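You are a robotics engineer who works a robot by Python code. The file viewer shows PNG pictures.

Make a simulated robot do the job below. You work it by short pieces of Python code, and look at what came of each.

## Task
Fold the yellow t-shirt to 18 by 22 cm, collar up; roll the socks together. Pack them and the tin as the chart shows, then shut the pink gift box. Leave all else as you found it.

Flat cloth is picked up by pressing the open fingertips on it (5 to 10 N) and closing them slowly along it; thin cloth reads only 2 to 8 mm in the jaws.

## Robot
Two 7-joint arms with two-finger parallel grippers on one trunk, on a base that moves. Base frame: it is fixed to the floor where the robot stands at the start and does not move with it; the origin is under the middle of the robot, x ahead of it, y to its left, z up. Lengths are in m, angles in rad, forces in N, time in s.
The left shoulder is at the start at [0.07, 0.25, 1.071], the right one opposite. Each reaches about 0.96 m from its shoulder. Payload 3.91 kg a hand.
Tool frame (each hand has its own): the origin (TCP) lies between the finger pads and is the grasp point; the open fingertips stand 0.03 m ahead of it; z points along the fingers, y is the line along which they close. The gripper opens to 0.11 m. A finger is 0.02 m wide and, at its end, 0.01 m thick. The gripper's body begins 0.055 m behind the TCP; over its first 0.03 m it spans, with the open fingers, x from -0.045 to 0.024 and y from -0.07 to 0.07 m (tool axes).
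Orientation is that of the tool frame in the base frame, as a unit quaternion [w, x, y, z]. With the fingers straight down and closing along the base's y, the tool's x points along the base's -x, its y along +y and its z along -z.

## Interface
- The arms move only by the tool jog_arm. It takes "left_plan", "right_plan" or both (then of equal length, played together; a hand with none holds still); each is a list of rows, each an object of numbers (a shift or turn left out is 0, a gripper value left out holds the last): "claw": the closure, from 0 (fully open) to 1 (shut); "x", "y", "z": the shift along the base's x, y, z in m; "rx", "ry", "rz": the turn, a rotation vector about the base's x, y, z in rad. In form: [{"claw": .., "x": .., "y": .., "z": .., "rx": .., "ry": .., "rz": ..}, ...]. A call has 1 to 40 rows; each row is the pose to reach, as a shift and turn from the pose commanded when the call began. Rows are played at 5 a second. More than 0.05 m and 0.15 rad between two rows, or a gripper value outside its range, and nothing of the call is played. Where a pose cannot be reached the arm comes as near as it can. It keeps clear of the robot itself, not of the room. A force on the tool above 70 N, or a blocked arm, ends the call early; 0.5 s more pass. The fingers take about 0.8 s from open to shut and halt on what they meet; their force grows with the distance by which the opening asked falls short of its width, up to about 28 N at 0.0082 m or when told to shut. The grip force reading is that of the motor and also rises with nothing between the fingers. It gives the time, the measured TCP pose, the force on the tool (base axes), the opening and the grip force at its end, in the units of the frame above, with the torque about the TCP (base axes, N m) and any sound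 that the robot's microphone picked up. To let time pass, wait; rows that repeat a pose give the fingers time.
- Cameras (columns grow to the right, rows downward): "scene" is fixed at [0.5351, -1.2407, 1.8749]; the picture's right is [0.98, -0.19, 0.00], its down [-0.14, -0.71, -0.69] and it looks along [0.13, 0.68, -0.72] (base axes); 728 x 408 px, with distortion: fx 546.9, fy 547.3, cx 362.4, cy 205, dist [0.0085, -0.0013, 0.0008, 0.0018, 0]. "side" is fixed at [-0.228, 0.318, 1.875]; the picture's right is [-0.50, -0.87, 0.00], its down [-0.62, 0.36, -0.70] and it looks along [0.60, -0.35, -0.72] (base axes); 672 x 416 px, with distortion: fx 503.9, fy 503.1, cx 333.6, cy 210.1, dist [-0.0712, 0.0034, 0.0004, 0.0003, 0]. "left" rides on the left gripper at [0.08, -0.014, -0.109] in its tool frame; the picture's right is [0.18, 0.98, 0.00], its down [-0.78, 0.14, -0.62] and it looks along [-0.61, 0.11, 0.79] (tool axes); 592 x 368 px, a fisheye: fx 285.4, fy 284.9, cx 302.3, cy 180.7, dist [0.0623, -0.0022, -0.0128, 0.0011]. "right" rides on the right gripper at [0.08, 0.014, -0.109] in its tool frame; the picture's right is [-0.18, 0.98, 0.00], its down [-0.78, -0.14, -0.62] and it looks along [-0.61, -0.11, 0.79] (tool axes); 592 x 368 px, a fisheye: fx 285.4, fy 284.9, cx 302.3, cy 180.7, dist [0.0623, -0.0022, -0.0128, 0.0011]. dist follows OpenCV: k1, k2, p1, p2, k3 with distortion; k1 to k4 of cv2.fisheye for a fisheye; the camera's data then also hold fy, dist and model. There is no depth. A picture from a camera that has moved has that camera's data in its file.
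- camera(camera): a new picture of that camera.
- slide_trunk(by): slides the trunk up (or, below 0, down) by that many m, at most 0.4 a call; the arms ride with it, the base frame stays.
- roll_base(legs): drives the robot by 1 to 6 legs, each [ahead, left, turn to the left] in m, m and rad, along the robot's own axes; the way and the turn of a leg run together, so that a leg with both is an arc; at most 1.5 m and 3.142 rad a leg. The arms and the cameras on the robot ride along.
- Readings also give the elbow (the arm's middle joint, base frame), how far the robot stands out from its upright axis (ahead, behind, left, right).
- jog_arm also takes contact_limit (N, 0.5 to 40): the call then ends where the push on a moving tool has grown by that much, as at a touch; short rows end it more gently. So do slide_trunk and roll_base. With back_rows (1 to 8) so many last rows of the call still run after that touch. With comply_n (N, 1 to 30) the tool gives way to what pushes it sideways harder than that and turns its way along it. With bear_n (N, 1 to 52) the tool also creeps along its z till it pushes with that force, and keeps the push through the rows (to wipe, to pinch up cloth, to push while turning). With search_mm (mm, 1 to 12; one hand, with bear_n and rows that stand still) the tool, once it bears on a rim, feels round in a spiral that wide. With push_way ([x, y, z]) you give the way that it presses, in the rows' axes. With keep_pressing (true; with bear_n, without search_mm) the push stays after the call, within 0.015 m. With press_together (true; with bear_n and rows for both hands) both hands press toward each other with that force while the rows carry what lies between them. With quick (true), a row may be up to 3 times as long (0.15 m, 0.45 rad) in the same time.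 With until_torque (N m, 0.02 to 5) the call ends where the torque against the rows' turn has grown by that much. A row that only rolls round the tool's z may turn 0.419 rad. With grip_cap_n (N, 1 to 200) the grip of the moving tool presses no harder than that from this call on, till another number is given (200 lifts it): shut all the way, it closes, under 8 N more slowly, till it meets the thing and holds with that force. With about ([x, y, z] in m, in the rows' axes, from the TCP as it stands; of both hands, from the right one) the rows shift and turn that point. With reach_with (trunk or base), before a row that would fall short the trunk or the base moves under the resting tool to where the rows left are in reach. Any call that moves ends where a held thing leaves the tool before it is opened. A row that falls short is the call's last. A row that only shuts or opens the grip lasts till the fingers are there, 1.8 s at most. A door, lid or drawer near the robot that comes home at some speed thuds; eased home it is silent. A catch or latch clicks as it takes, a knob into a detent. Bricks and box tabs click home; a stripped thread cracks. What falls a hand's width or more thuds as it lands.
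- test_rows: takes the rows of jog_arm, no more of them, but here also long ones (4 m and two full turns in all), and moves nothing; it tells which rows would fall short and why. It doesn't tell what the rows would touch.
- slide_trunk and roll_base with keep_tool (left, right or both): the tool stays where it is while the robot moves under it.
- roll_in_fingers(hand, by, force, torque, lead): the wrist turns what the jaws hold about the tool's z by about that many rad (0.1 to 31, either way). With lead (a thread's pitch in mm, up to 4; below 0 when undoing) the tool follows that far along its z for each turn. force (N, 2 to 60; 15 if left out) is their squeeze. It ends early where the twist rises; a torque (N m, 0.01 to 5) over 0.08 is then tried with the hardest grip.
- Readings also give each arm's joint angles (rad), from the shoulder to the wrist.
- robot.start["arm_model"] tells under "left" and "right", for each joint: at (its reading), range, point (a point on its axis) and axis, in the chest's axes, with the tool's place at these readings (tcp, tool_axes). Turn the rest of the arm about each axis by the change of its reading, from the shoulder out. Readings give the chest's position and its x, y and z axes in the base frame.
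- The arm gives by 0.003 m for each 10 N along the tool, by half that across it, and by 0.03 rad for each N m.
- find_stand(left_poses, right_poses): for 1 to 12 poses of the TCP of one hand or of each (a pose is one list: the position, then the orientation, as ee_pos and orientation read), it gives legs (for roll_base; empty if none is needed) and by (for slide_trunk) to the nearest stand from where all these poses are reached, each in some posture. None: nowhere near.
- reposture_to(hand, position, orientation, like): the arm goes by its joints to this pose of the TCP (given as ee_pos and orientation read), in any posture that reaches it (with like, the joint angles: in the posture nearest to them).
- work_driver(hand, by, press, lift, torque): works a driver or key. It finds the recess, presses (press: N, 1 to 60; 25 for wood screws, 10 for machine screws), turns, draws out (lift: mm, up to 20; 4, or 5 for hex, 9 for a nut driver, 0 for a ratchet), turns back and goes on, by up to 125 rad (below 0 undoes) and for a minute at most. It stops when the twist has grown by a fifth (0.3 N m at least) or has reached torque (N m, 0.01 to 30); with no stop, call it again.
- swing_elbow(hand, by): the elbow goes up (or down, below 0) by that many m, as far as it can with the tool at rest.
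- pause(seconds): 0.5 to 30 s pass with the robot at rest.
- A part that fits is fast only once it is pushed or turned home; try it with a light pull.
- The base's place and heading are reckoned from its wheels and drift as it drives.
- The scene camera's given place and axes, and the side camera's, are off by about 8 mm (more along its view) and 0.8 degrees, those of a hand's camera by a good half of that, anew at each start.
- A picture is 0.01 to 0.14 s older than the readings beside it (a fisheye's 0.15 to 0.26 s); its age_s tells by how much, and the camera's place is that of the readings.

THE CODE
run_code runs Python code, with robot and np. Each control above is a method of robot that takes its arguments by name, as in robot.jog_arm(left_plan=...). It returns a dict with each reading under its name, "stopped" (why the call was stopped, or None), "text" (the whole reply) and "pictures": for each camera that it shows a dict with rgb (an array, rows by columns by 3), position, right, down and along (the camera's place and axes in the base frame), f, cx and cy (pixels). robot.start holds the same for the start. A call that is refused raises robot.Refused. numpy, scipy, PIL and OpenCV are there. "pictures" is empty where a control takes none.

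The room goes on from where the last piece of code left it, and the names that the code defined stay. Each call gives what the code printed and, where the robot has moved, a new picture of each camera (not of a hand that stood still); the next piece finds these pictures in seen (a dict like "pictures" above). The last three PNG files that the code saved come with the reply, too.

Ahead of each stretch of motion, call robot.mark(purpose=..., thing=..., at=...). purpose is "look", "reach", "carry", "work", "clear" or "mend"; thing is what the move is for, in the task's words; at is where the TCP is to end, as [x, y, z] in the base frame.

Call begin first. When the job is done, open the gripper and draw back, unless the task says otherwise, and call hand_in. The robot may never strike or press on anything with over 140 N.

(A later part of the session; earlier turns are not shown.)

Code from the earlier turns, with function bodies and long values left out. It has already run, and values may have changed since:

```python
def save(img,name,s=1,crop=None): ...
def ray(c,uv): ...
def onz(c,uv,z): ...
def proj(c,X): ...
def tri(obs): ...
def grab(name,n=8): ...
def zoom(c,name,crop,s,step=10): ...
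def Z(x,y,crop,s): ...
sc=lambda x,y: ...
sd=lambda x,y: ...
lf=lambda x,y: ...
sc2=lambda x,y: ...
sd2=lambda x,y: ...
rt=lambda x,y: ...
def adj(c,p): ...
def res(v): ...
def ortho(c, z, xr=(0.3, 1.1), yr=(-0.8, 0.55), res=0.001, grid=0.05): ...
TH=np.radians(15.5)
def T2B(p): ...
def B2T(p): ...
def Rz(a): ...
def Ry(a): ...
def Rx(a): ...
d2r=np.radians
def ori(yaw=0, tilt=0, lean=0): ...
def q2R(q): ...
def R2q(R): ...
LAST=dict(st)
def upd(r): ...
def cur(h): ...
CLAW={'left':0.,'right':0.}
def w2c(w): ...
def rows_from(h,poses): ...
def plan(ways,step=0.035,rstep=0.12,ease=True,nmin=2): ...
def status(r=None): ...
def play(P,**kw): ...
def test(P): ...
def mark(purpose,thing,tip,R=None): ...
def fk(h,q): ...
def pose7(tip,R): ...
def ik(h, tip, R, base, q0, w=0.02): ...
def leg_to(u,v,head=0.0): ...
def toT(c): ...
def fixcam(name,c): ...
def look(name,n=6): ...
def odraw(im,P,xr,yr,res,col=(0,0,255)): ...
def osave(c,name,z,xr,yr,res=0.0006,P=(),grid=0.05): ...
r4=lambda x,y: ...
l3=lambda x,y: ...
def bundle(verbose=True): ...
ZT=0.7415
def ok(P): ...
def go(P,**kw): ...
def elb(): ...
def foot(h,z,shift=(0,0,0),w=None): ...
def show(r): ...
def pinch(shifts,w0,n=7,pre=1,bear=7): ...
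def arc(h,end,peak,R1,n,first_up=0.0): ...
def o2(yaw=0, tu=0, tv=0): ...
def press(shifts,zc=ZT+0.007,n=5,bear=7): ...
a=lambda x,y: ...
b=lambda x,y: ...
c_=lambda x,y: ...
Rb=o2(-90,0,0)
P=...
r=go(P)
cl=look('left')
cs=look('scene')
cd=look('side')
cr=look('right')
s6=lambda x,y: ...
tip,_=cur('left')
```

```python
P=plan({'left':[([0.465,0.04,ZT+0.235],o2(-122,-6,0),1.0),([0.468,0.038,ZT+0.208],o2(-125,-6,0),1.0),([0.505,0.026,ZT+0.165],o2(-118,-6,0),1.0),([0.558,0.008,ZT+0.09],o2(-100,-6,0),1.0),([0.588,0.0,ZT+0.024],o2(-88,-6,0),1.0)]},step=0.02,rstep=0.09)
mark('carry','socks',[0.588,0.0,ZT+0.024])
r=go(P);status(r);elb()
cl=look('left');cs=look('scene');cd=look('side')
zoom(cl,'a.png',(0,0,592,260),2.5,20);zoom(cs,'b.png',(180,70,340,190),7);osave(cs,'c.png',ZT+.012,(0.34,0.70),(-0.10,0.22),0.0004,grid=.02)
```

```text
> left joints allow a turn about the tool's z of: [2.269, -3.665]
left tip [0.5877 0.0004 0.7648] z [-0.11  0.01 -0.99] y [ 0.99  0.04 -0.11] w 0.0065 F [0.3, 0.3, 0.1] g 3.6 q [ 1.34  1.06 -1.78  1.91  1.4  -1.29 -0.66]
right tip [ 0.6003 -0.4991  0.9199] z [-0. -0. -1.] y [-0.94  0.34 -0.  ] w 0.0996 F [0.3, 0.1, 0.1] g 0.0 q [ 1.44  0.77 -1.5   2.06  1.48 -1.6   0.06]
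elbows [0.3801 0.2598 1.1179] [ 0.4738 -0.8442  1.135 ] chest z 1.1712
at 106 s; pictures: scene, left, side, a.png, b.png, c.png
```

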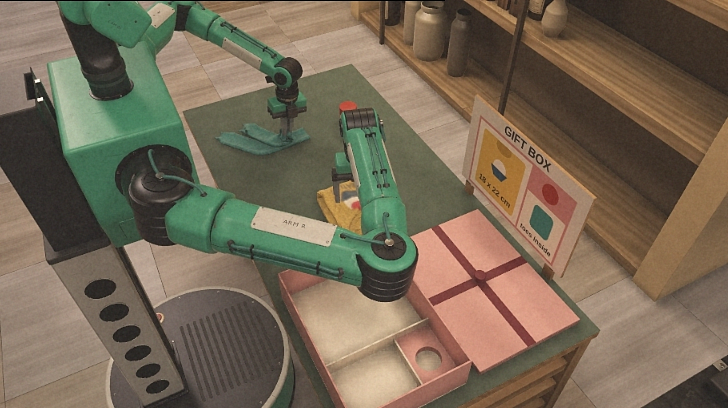

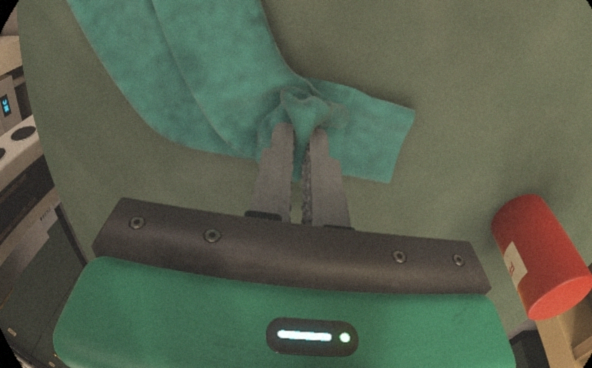

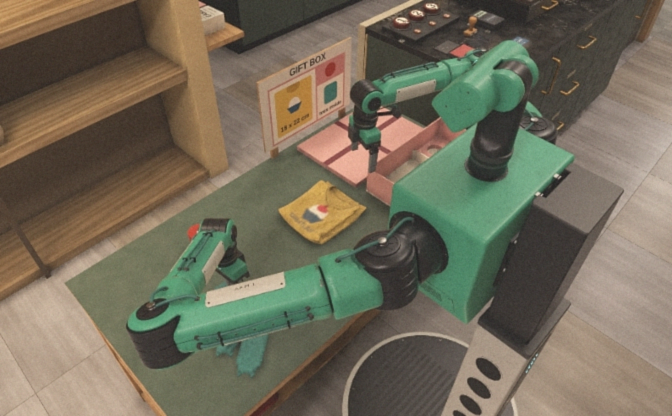

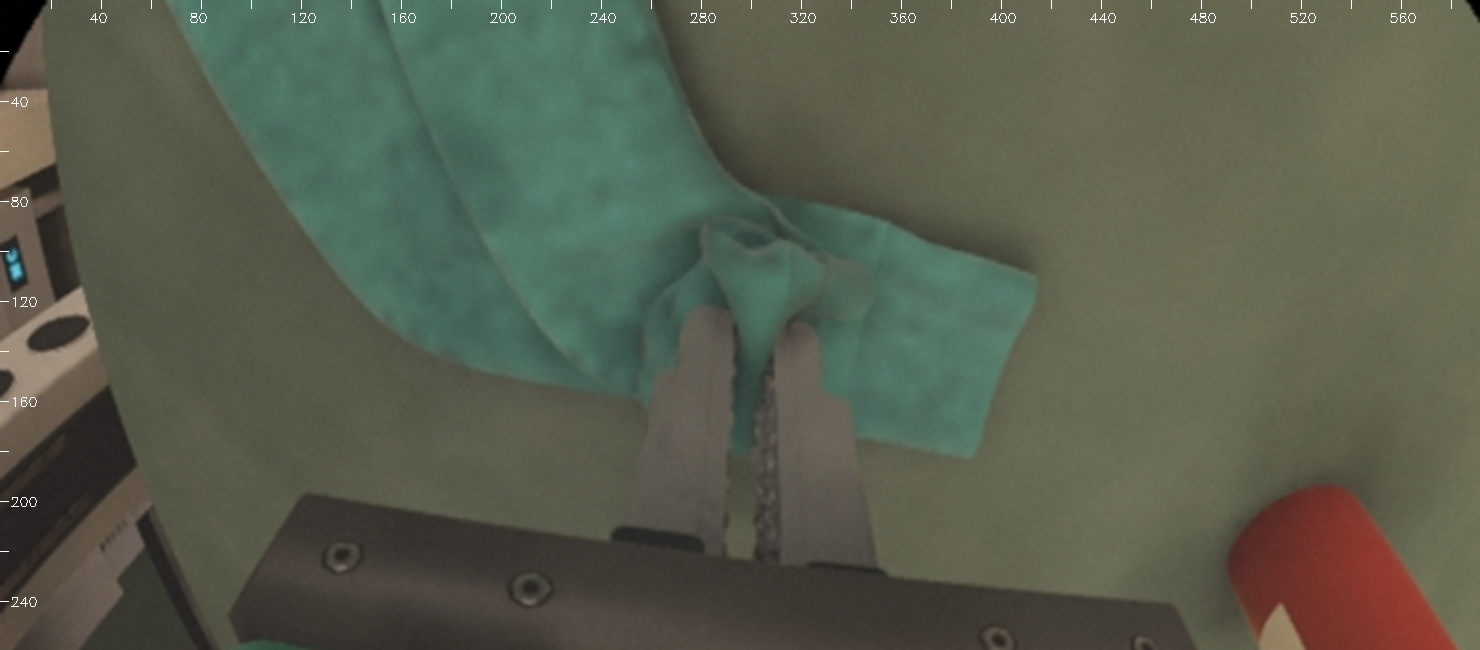

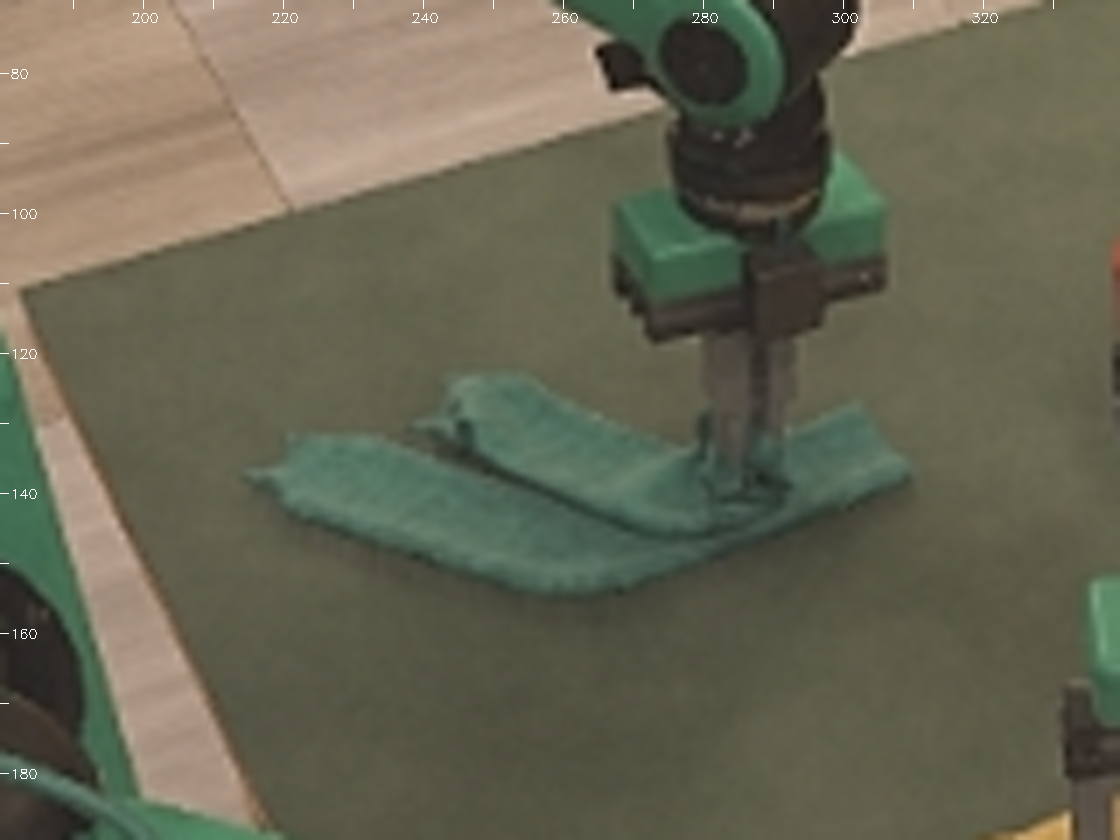

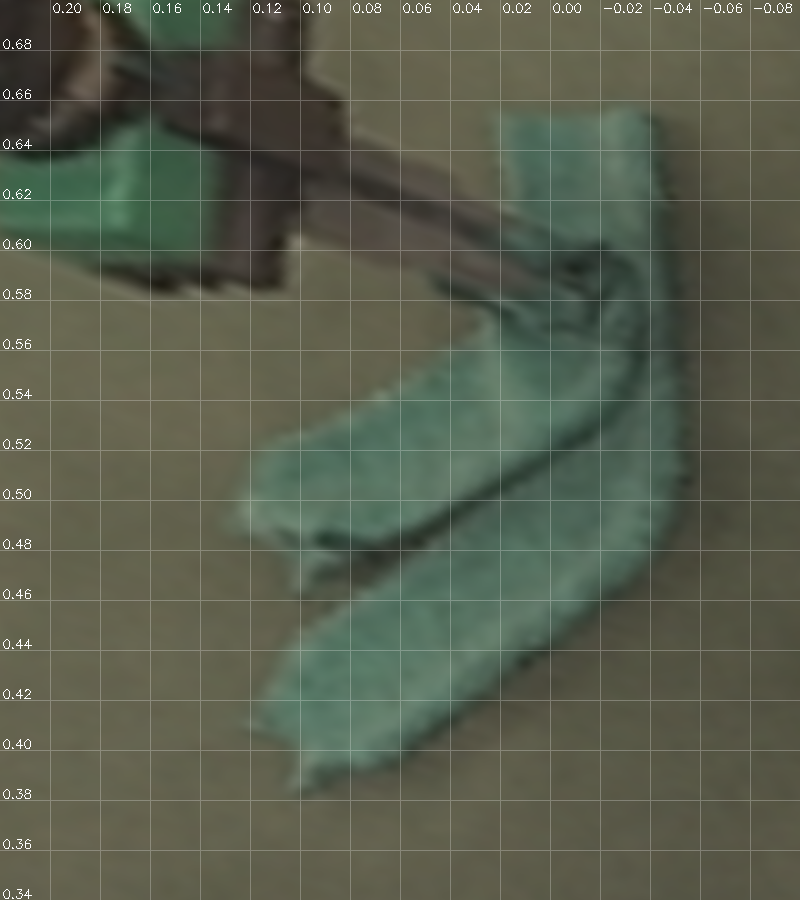

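```python
P=plan({'left':[([0.555,0.015,ZT+0.12],o2(-98,-8,0),1.0),([0.49,0.04,ZT+0.225],o2(-115,-14,0),1.0),([0.425,0.045,ZT+0.245],o2(-122,-20,0),1.0),([0.398,0.043,ZT+0.232],o2(-124,-20,0),1.0)]},step=0.026,rstep=0.09)
mark('mend','socks',[0.398,0.043,ZT+0.232])
r=go(P);status(r);elb()
cl=look('left');cs=look('scene');cd=look('side')
zoom(cl,'a.png',(0,0,592,260),2.5,20);zoom(cs,'b.png',(160,40,320,170),7);zoom(cd,'c.png',(180,250,300,400),7)
```

```text
> left joints allow a turn about the tool's z of: [1.745, -4.189]
left tip [0.3984 0.0421 0.9741] z [-0.34 -0.   -0.94] y [ 0.78 -0.56 -0.28] w 0.0065 F [0.2, 0.1, 0.1] g 3.3 q [ 1.61  1.5  -1.57  2.39  1.88 -1.81 -1.24]
right tip [ 0.6005 -0.4989  0.9199] z [-0. -0. -1.] y [-0.94  0.34 -0.  ] w 0.0996 F [0.5, 0.0, 0.1] g 0.0 q [ 1.44  0.77 -1.5   2.05  1.48 -1.6   0.06]
elbows [0.223  0.3181 1.1718] [ 0.4736 -0.8443  1.134 ] chest z 1.17
at 109 s; pictures: scene, left, side, a.png, b.png, c.png
```

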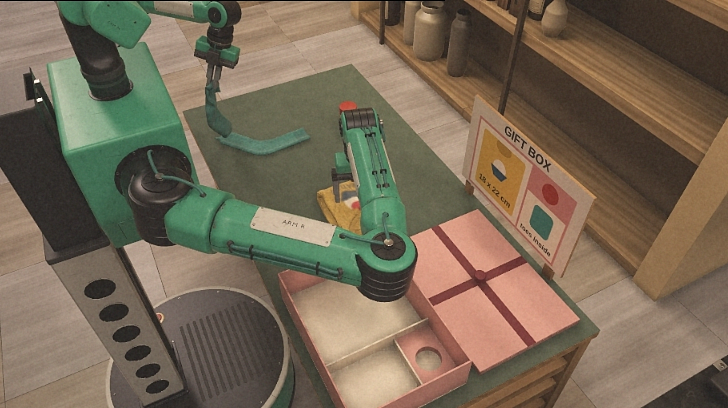

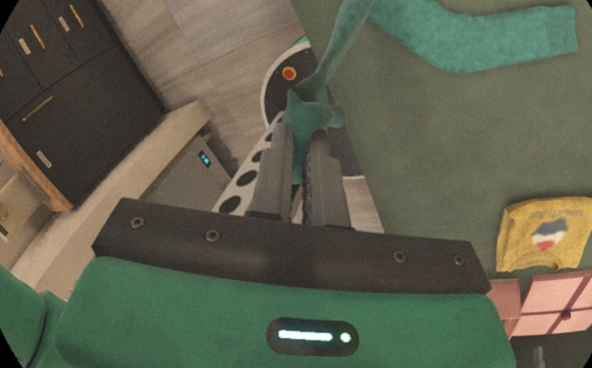

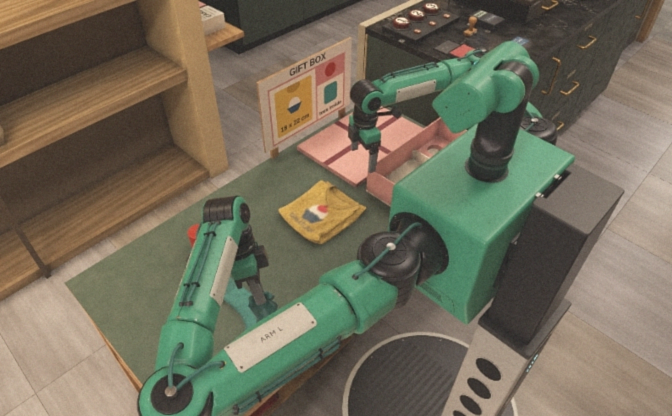

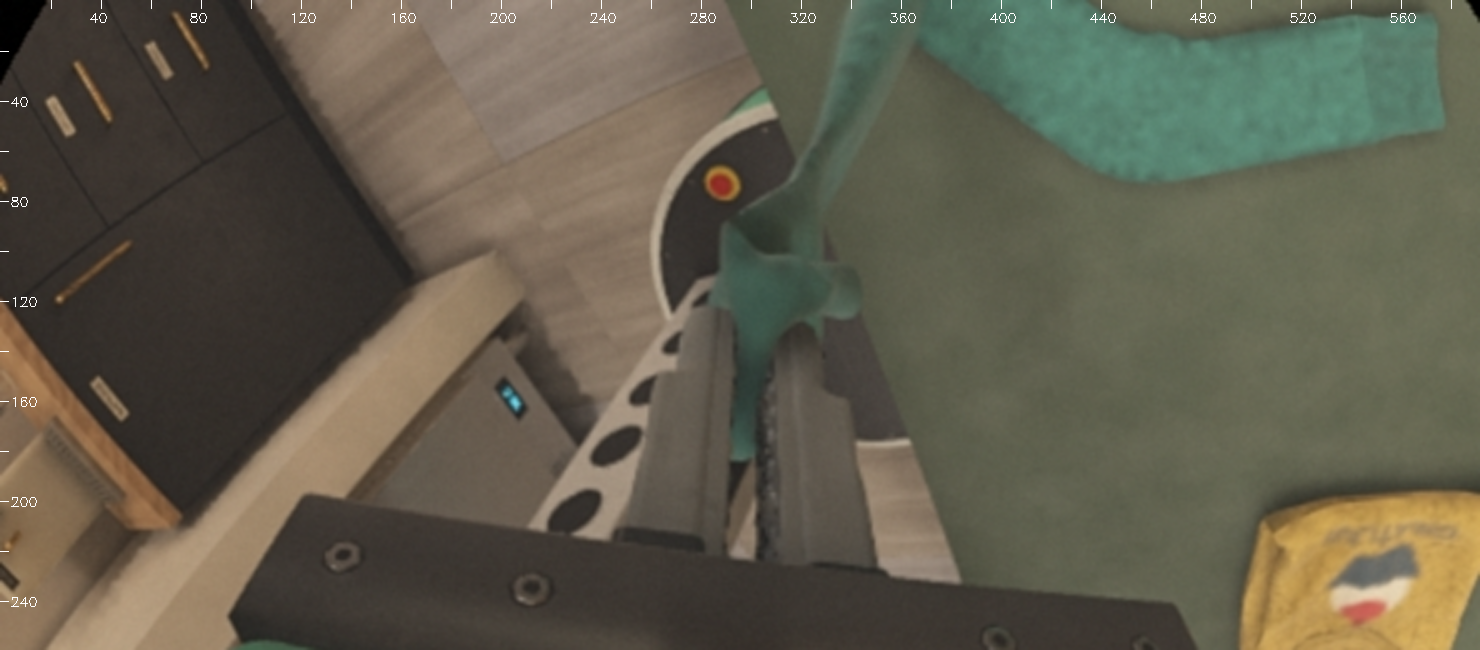

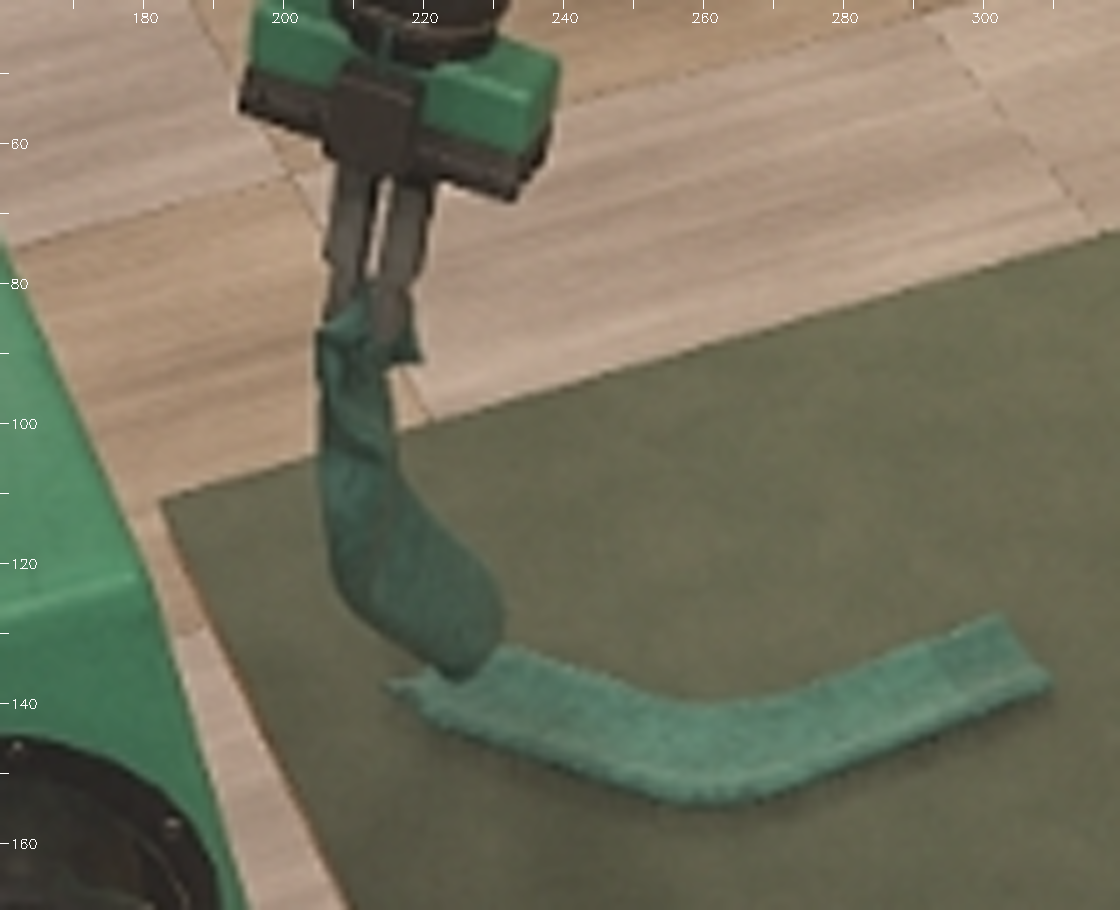

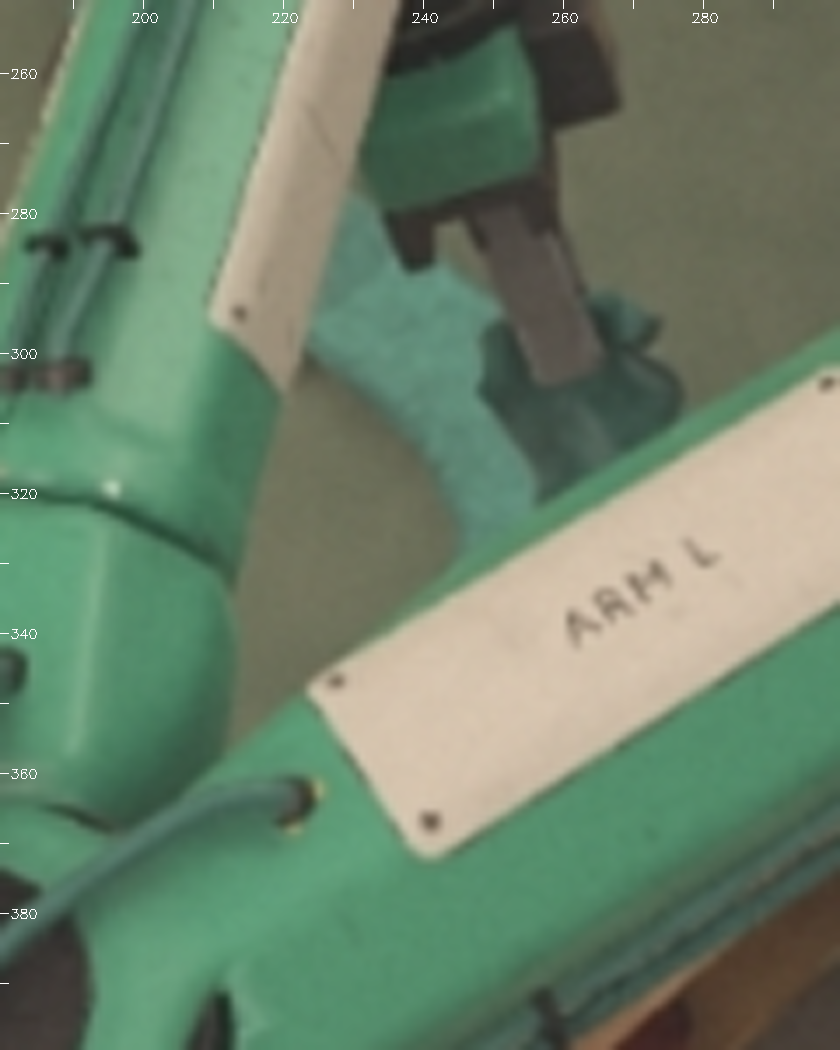

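```python
P=plan({'left':[([0.396,0.042,ZT+0.212],o2(-115,-18,0),1.0),([0.452,0.020,ZT+0.165],o2(-108,-14,0),1.0),([0.525,0.002,ZT+0.10],o2(-97,-10,0),1.0),([0.586,-0.005,ZT+0.026],o2(-88,-6,0),1.0)]},step=0.018,rstep=0.09)
mark('carry','socks',[0.586,-0.005,ZT+0.026])
r=go(P);status(r);elb()
cl=look('left');cs=look('scene');cd=look('side')
zoom(cl,'a.png',(0,0,592,260),2.5,20);zoom(cs,'b.png',(180,70,340,190),7);osave(cs,'c.png',ZT+.012,(0.34,0.70),(-0.10,0.22),0.0004,grid=.02)
```

```text
> left joints allow a turn about the tool's z of: [2.269, -3.665]
left tip [ 0.5858 -0.0043  0.767 ] z [-0.11  0.   -0.99] y [ 0.99  0.03 -0.11] w 0.0065 F [0.3, 0.0, 0.0] g 3.5 q [ 1.35  1.06 -1.8   1.92  1.4  -1.29 -0.65]
right tip [ 0.6004 -0.4991  0.9199] z [-0. -0. -1.] y [-0.94  0.34 -0.  ] w 0.0996 F [0.4, 0.2, 0.2] g 0.0 q [ 1.44  0.77 -1.5   2.06  1.48 -1.6   0.06]
elbows [0.3822 0.2595 1.1199] [ 0.4736 -0.8443  1.134 ] chest z 1.1702
at 113 s; pictures: scene, left, side, a.png, b.png, c.png
```

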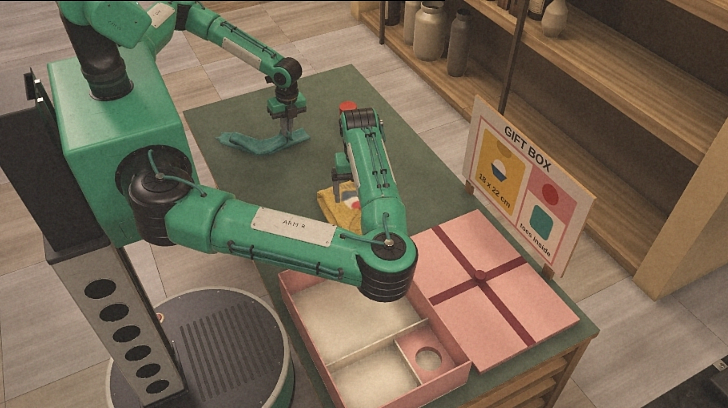

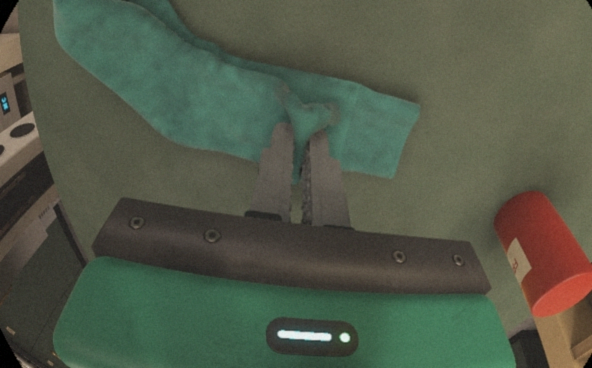

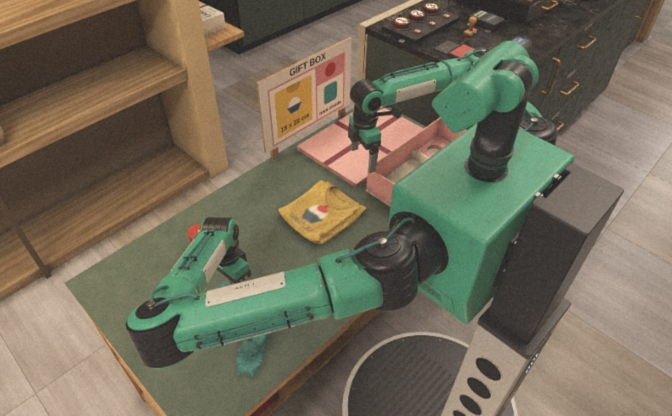

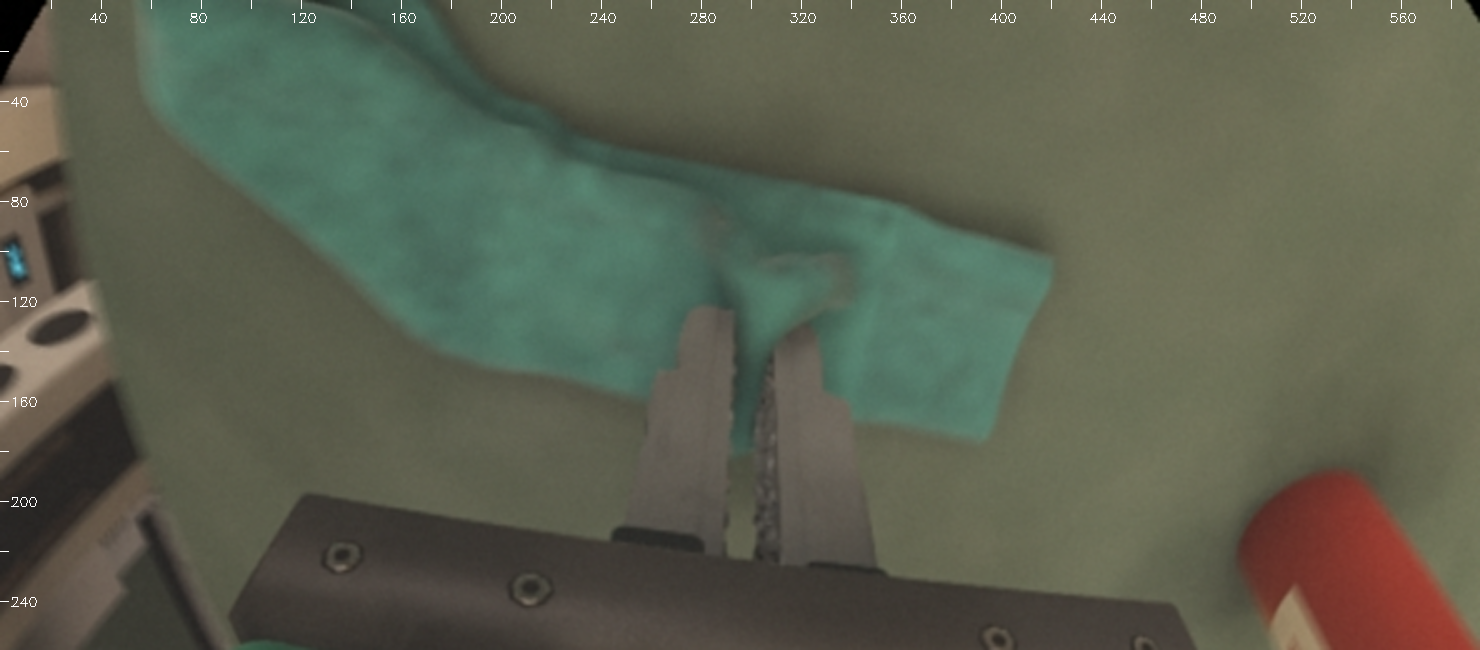

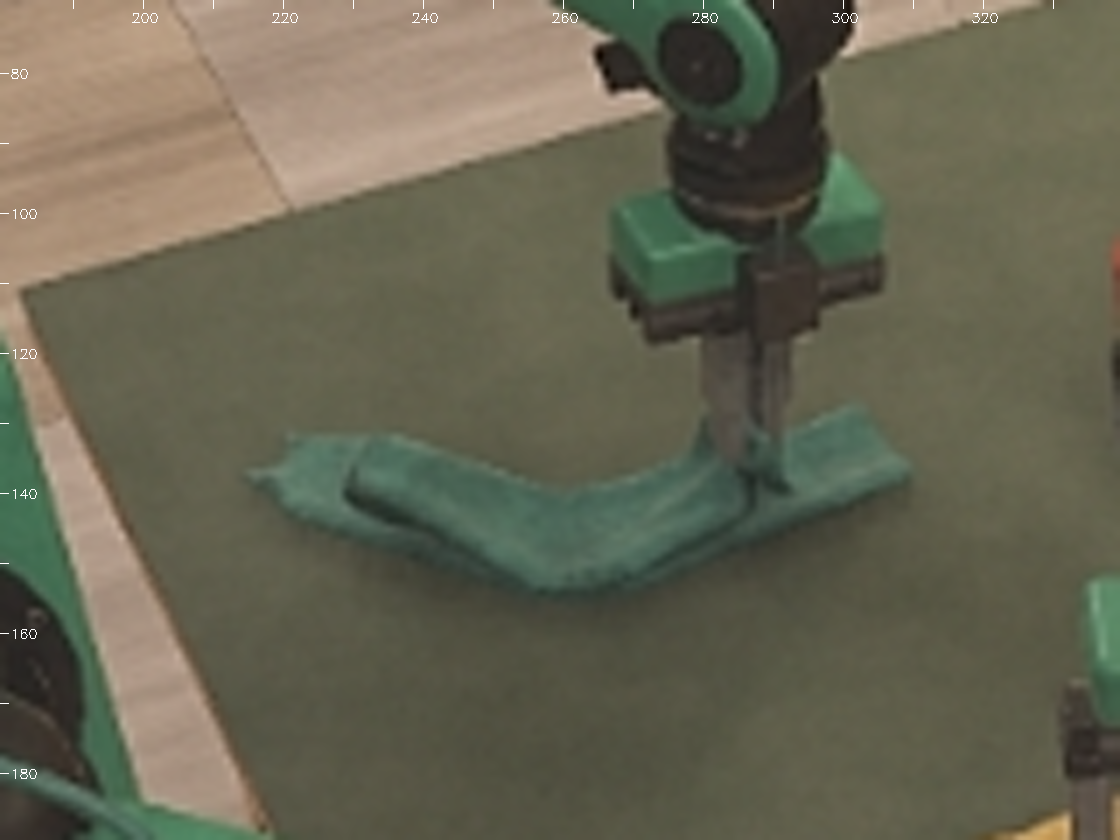

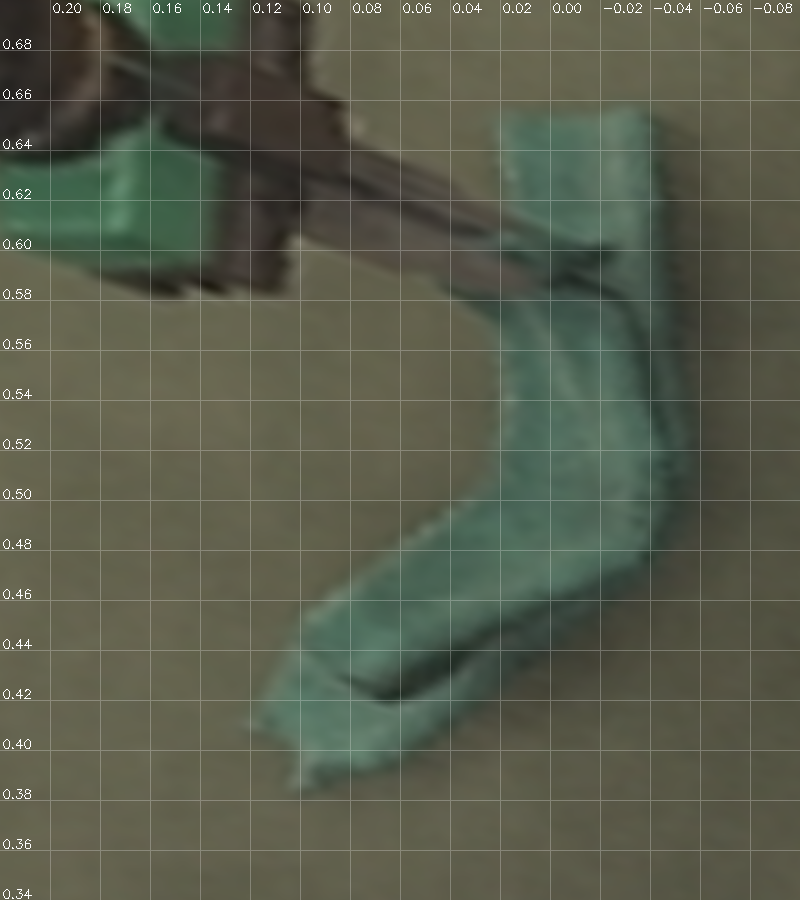

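```python
cB=w2c(0.062);Rb=o2(-89,0,0)
p,R=cur('left')
P={'left':[(p+[0.003,0,-0.003],R,w2c(0.02)),(p+[0.009,0,-0.003],o2(-88,-4,0),w2c(0.035)),(p+[0.016,0,-0.002],o2(-89,-2,0),w2c(0.05)),(p+[0.022,0,0.0],Rb,cB),(p+[0.023,0,0.001],Rb,cB)]}
mark('reach','socks',p+[0.023,0,0],Rb)
r=play(P);show(r);status(r)
cl=look('left');cs=look('scene')
zoom(cl,'a.png',(0,0,592,260),2.5,20);zoom(cs,'b.png',(180,70,340,190),7);osave(cl,'c.png',ZT+.012,(0.44,0.70),(-0.08,0.12),0.0003,grid=.02,P=foot('left',ZT))
```

```text
left tip [ 0.609  -0.0044  0.7684] z [ 0.  0. -1.] y [1.   0.02 0.  ] w 0.0616 F [0.3, 0.2, 0.0] g 0.0 q [ 1.35  1.06 -1.78  1.92  1.31 -1.23 -0.63]
right tip [ 0.6002 -0.4991  0.92  ] z [-0. -0. -1.] y [-0.94  0.34 -0.  ] w 0.0996 F [0.5, 0.1, 0.2] g 0.0 q [ 1.44  0.77 -1.5   2.06  1.48 -1.6   0.06]
at 115 s; pictures: scene, left, side, a.png, b.png, c.png
```

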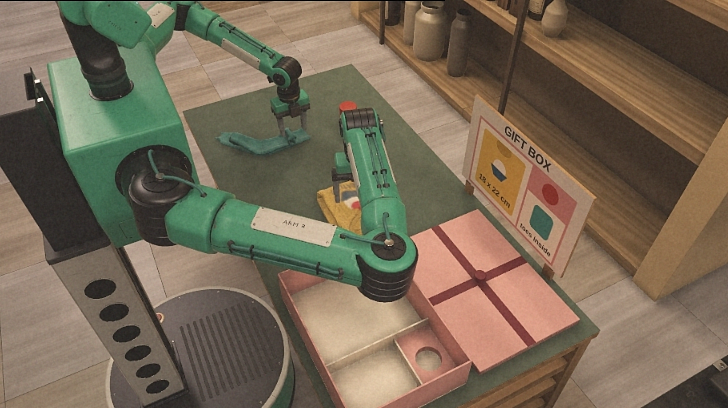

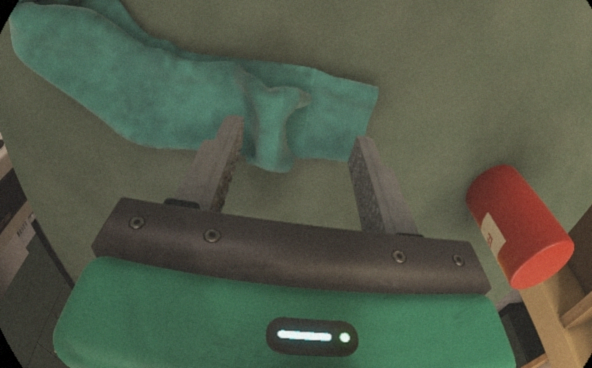

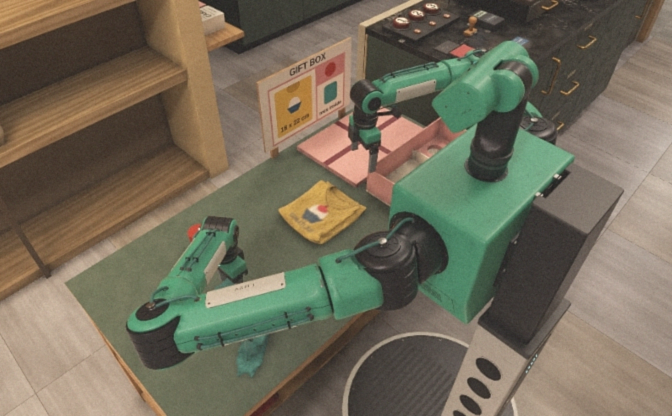

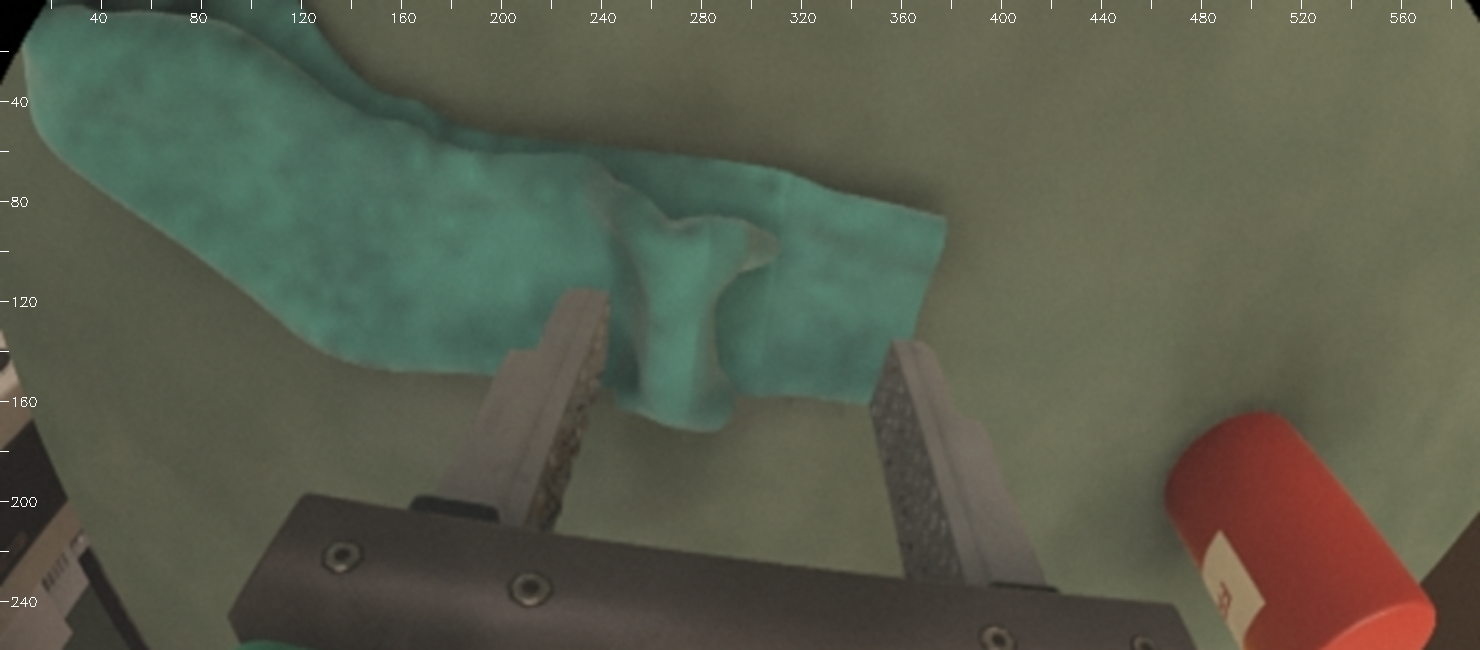

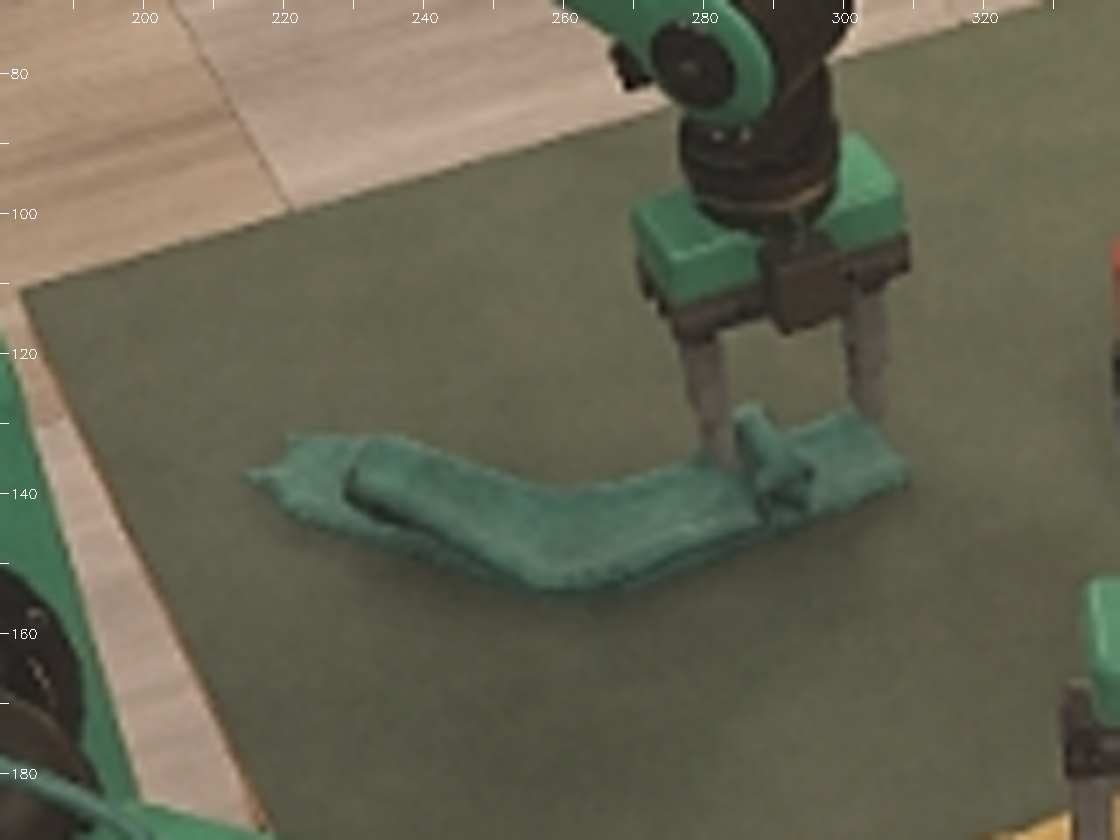

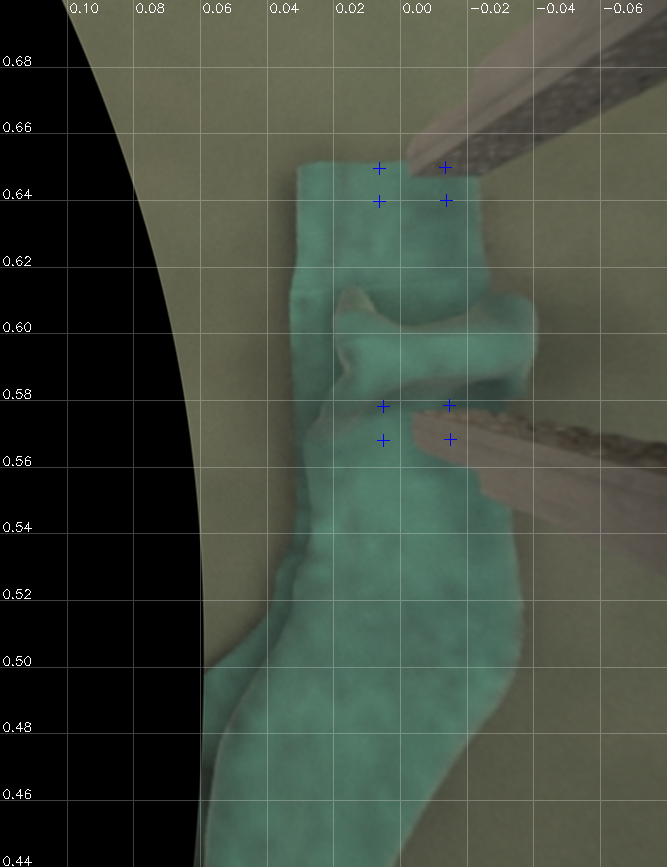

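```python
p,R=cur('left');R2=o2(-89,-2,0);q=np.array([0.605,0.0,ZT+0.006])
mark('reach','socks',q,R2)
r=play({'left':[(p*0.4+q*0.6,R2,None)]+[(q,R2,None)]*5},bear_n=9);show(r);status(r)
def pinch(shifts,w0,n=7,pre=0,bear=8,wend=0.012):
    P={}
    for h,sft in shifts.items():
        p,R=cur(h);L=[(p,R,CLAW[h])]*pre
        for i in range(1,n+1):
            f=i/n;L.append((p+np.array(sft)*f*0.85,R,w2c(w0+(wend-w0)*f)))
        L+=[(p+np.array(sft),R,1.0)]*3
        P[h]=L
    r=play(P,bear_n=bear);show(r);status(r);return r
if LAST['left_contact_force'][2]>3:
    mark('work','socks',q,R2)
    r=pinch({'left':[0,0,0]},0.062,n=7,bear=9,wend=0.016)
cl=look('left',3);cs=look('scene',3)
zoom(cl,'a.png',(0,0,592,260),2.5,20);zoom(cs,'b.png',(180,70,340,190),7)
```

```text
left tip [ 0.6058 -0.0005  0.7409] z [-0.03 -0.01 -1.  ] y [ 1.    0.02 -0.03] w 0.0616 F [0.1, 0.8, 9.3] g 0.0 q [ 1.3   1.05 -1.79  1.87  1.31 -1.19 -0.66]
right tip [ 0.6    -0.4993  0.9197] z [-0. -0. -1.] y [-0.94  0.34 -0.  ] w 0.0996 F [0.5, 0.3, -0.1] g 0.1 q [ 1.44  0.77 -1.5   2.05  1.48 -1.6   0.06]
left tip [ 0.6054 -0.0006  0.7411] z [-0.03 -0.   -1.  ] y [ 1.    0.02 -0.03] w 0.0075 F [-0.3, 1.2, 7.2] g 6.6 q [ 1.29  1.04 -1.78  1.87  1.31 -1.2  -0.66]
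right tip [ 0.6    -0.4993  0.92  ] z [-0. -0. -1.] y [-0.94  0.34 -0.  ] w 0.0996 F [0.6, 0.1, -0.1] g 0.1 q [ 1.44  0.77 -1.5   2.05  1.48 -1.6   0.06]
at 124 s; pictures: scene, left, side, a.png, b.png
```

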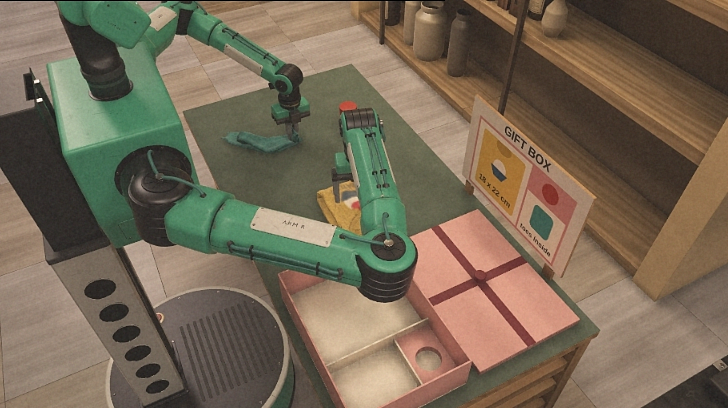

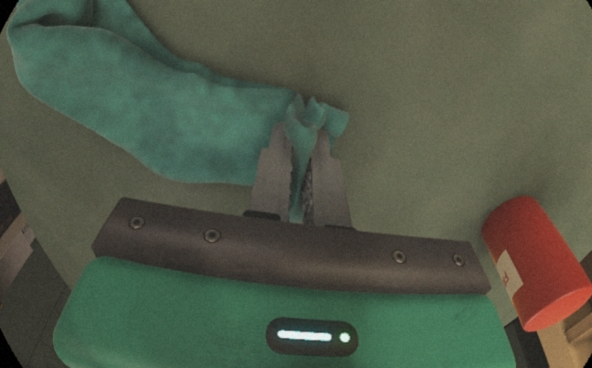

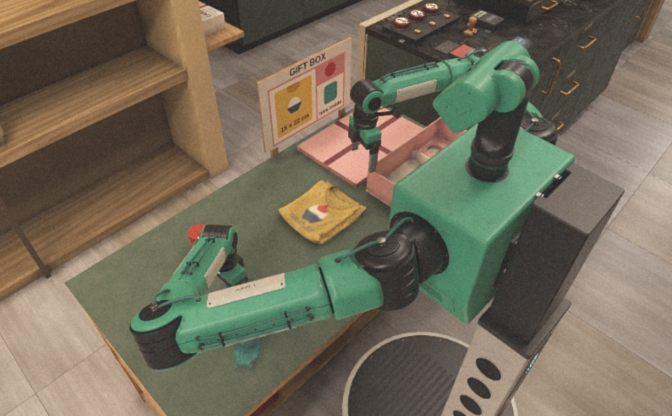

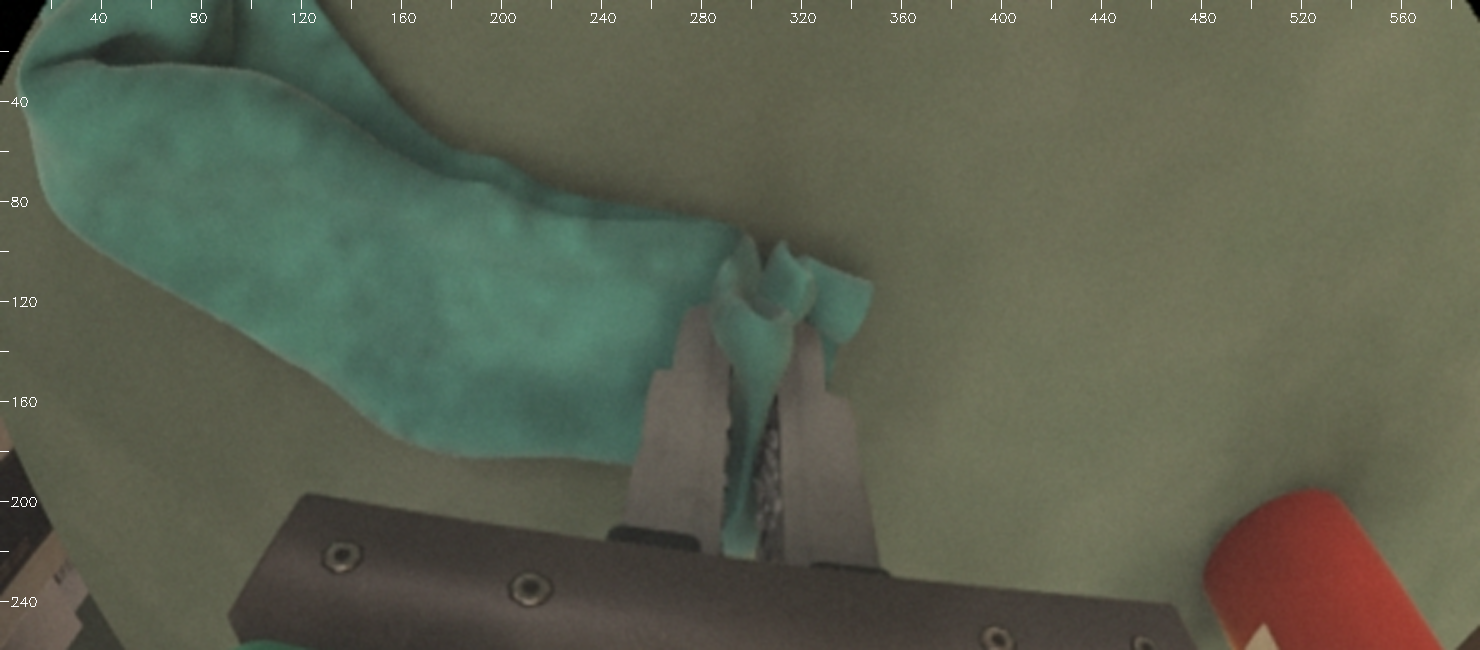

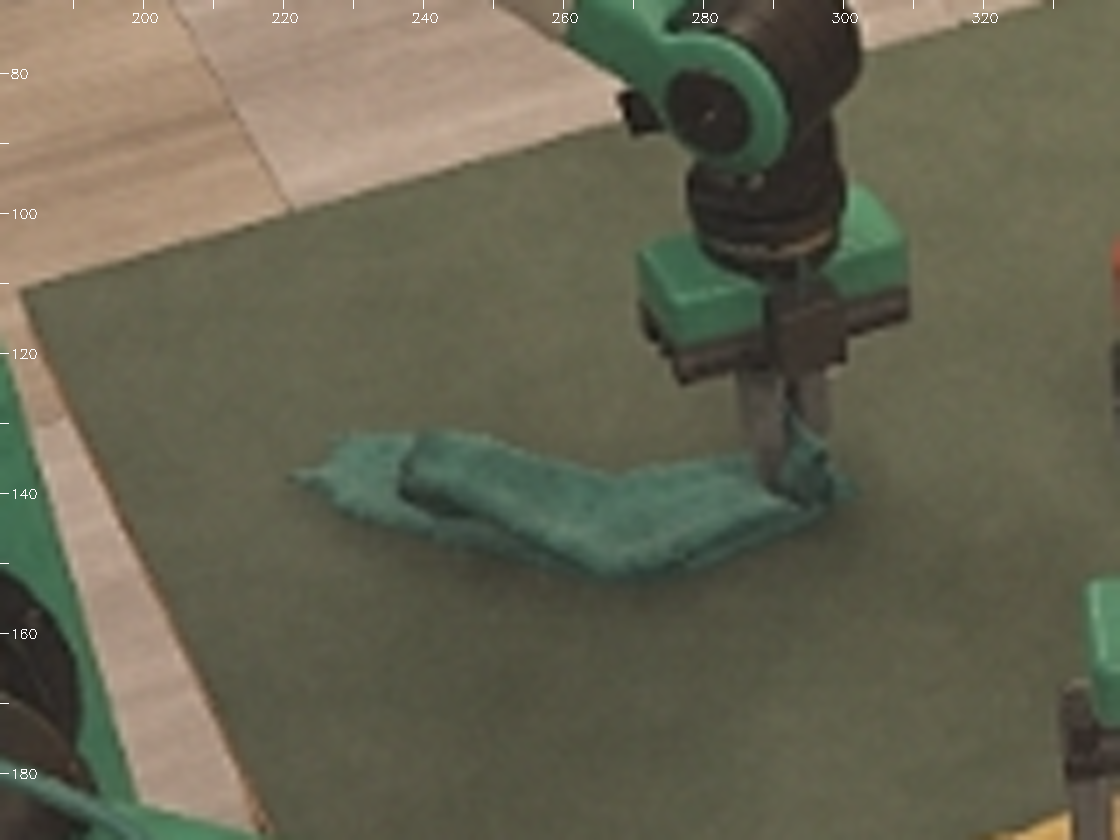

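```python
def oW(roll=0,pitch=0,az=0):
    # winder: fingers along +v (az>0 turns them toward +u, pitch>0 up); roll 0: camera up; roll about the tool's z
    B=np.array([[0,1,0],[0,0,1],[1,0,0.]])  # columns x=up, y=+u, z=+v
    return Rz(-d2r(az))@Rx(d2r(pitch))@B@Rz(d2r(roll))
print(oW(),np.linalg.det(oW()))
def basenow():
    x,y,a=LAST['robot x, y, heading'];b=B2T([x,y,0]);return (b[0],b[1],a-TH,LAST['chest position'][2])
print(basenow())
for tip,az in(([0.50,-0.22,1.0],0),([0.56,-0.20,1.0],10),([0.62,-0.24,1.0],20)):
    q=np.array([1.1,0.8,-1.3,1.9,0,0,0]);q,e1,e2,el=ik('right',tip,oW(0,0,az),basenow(),q,w=np.array([.01,.01,.01,.01,.001,.3,.001]))
    print(tip,az,q.round(2),round(e1,4),round(e2,3),el.round(3))
def trow(h,poses):
    return robot.test_rows(**{h+'_plan':rows_from(h,[(np.array(p),R,None) for p,R in poses])})['text']
tipW=np.array([0.53,-0.22,1.0])
for sgn,r0 in((1,180),(-1,180)):
    L=[([0.57,-0.40,0.97],o2(80,0,45)),(tipW,oW(r0,0,5))]+[(tipW,oW(r0+sgn*30*i,0,5)) for i in range(1,20)]
    print(sgn,trow('right',L))
```

```text
[[0. 1. 0.]
 [0. 0. 1.]
 [1. 0. 0.]] 1.0
(np.float64(0.10518414025543954), np.float64(-0.3309455795727207), np.float64(0.005473965940878955), 1.1701)
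[0.5, -0.22, 1.0] 0 [ 1.08  0.66 -1.57  2.18 -0.02  0.04 -2.04] 0.0001 0.001 [ 0.464 -0.809  1.017]
[0.56, -0.2, 1.0] 10 [ 1.02  0.59 -1.47  2.1  -0.   -0.09 -2.07] 0.0002 0.003 [ 0.468 -0.784  0.993]
[0.62, -0.24, 1.0] 20 [ 0.95  0.65 -1.35  2.07 -0.   -0.14 -2.08] 0.0004 0.005 [ 0.446 -0.804  0.982]
1 every row is in reach
-1 every row is in reach
at 124 s; pictures: scene, side
```

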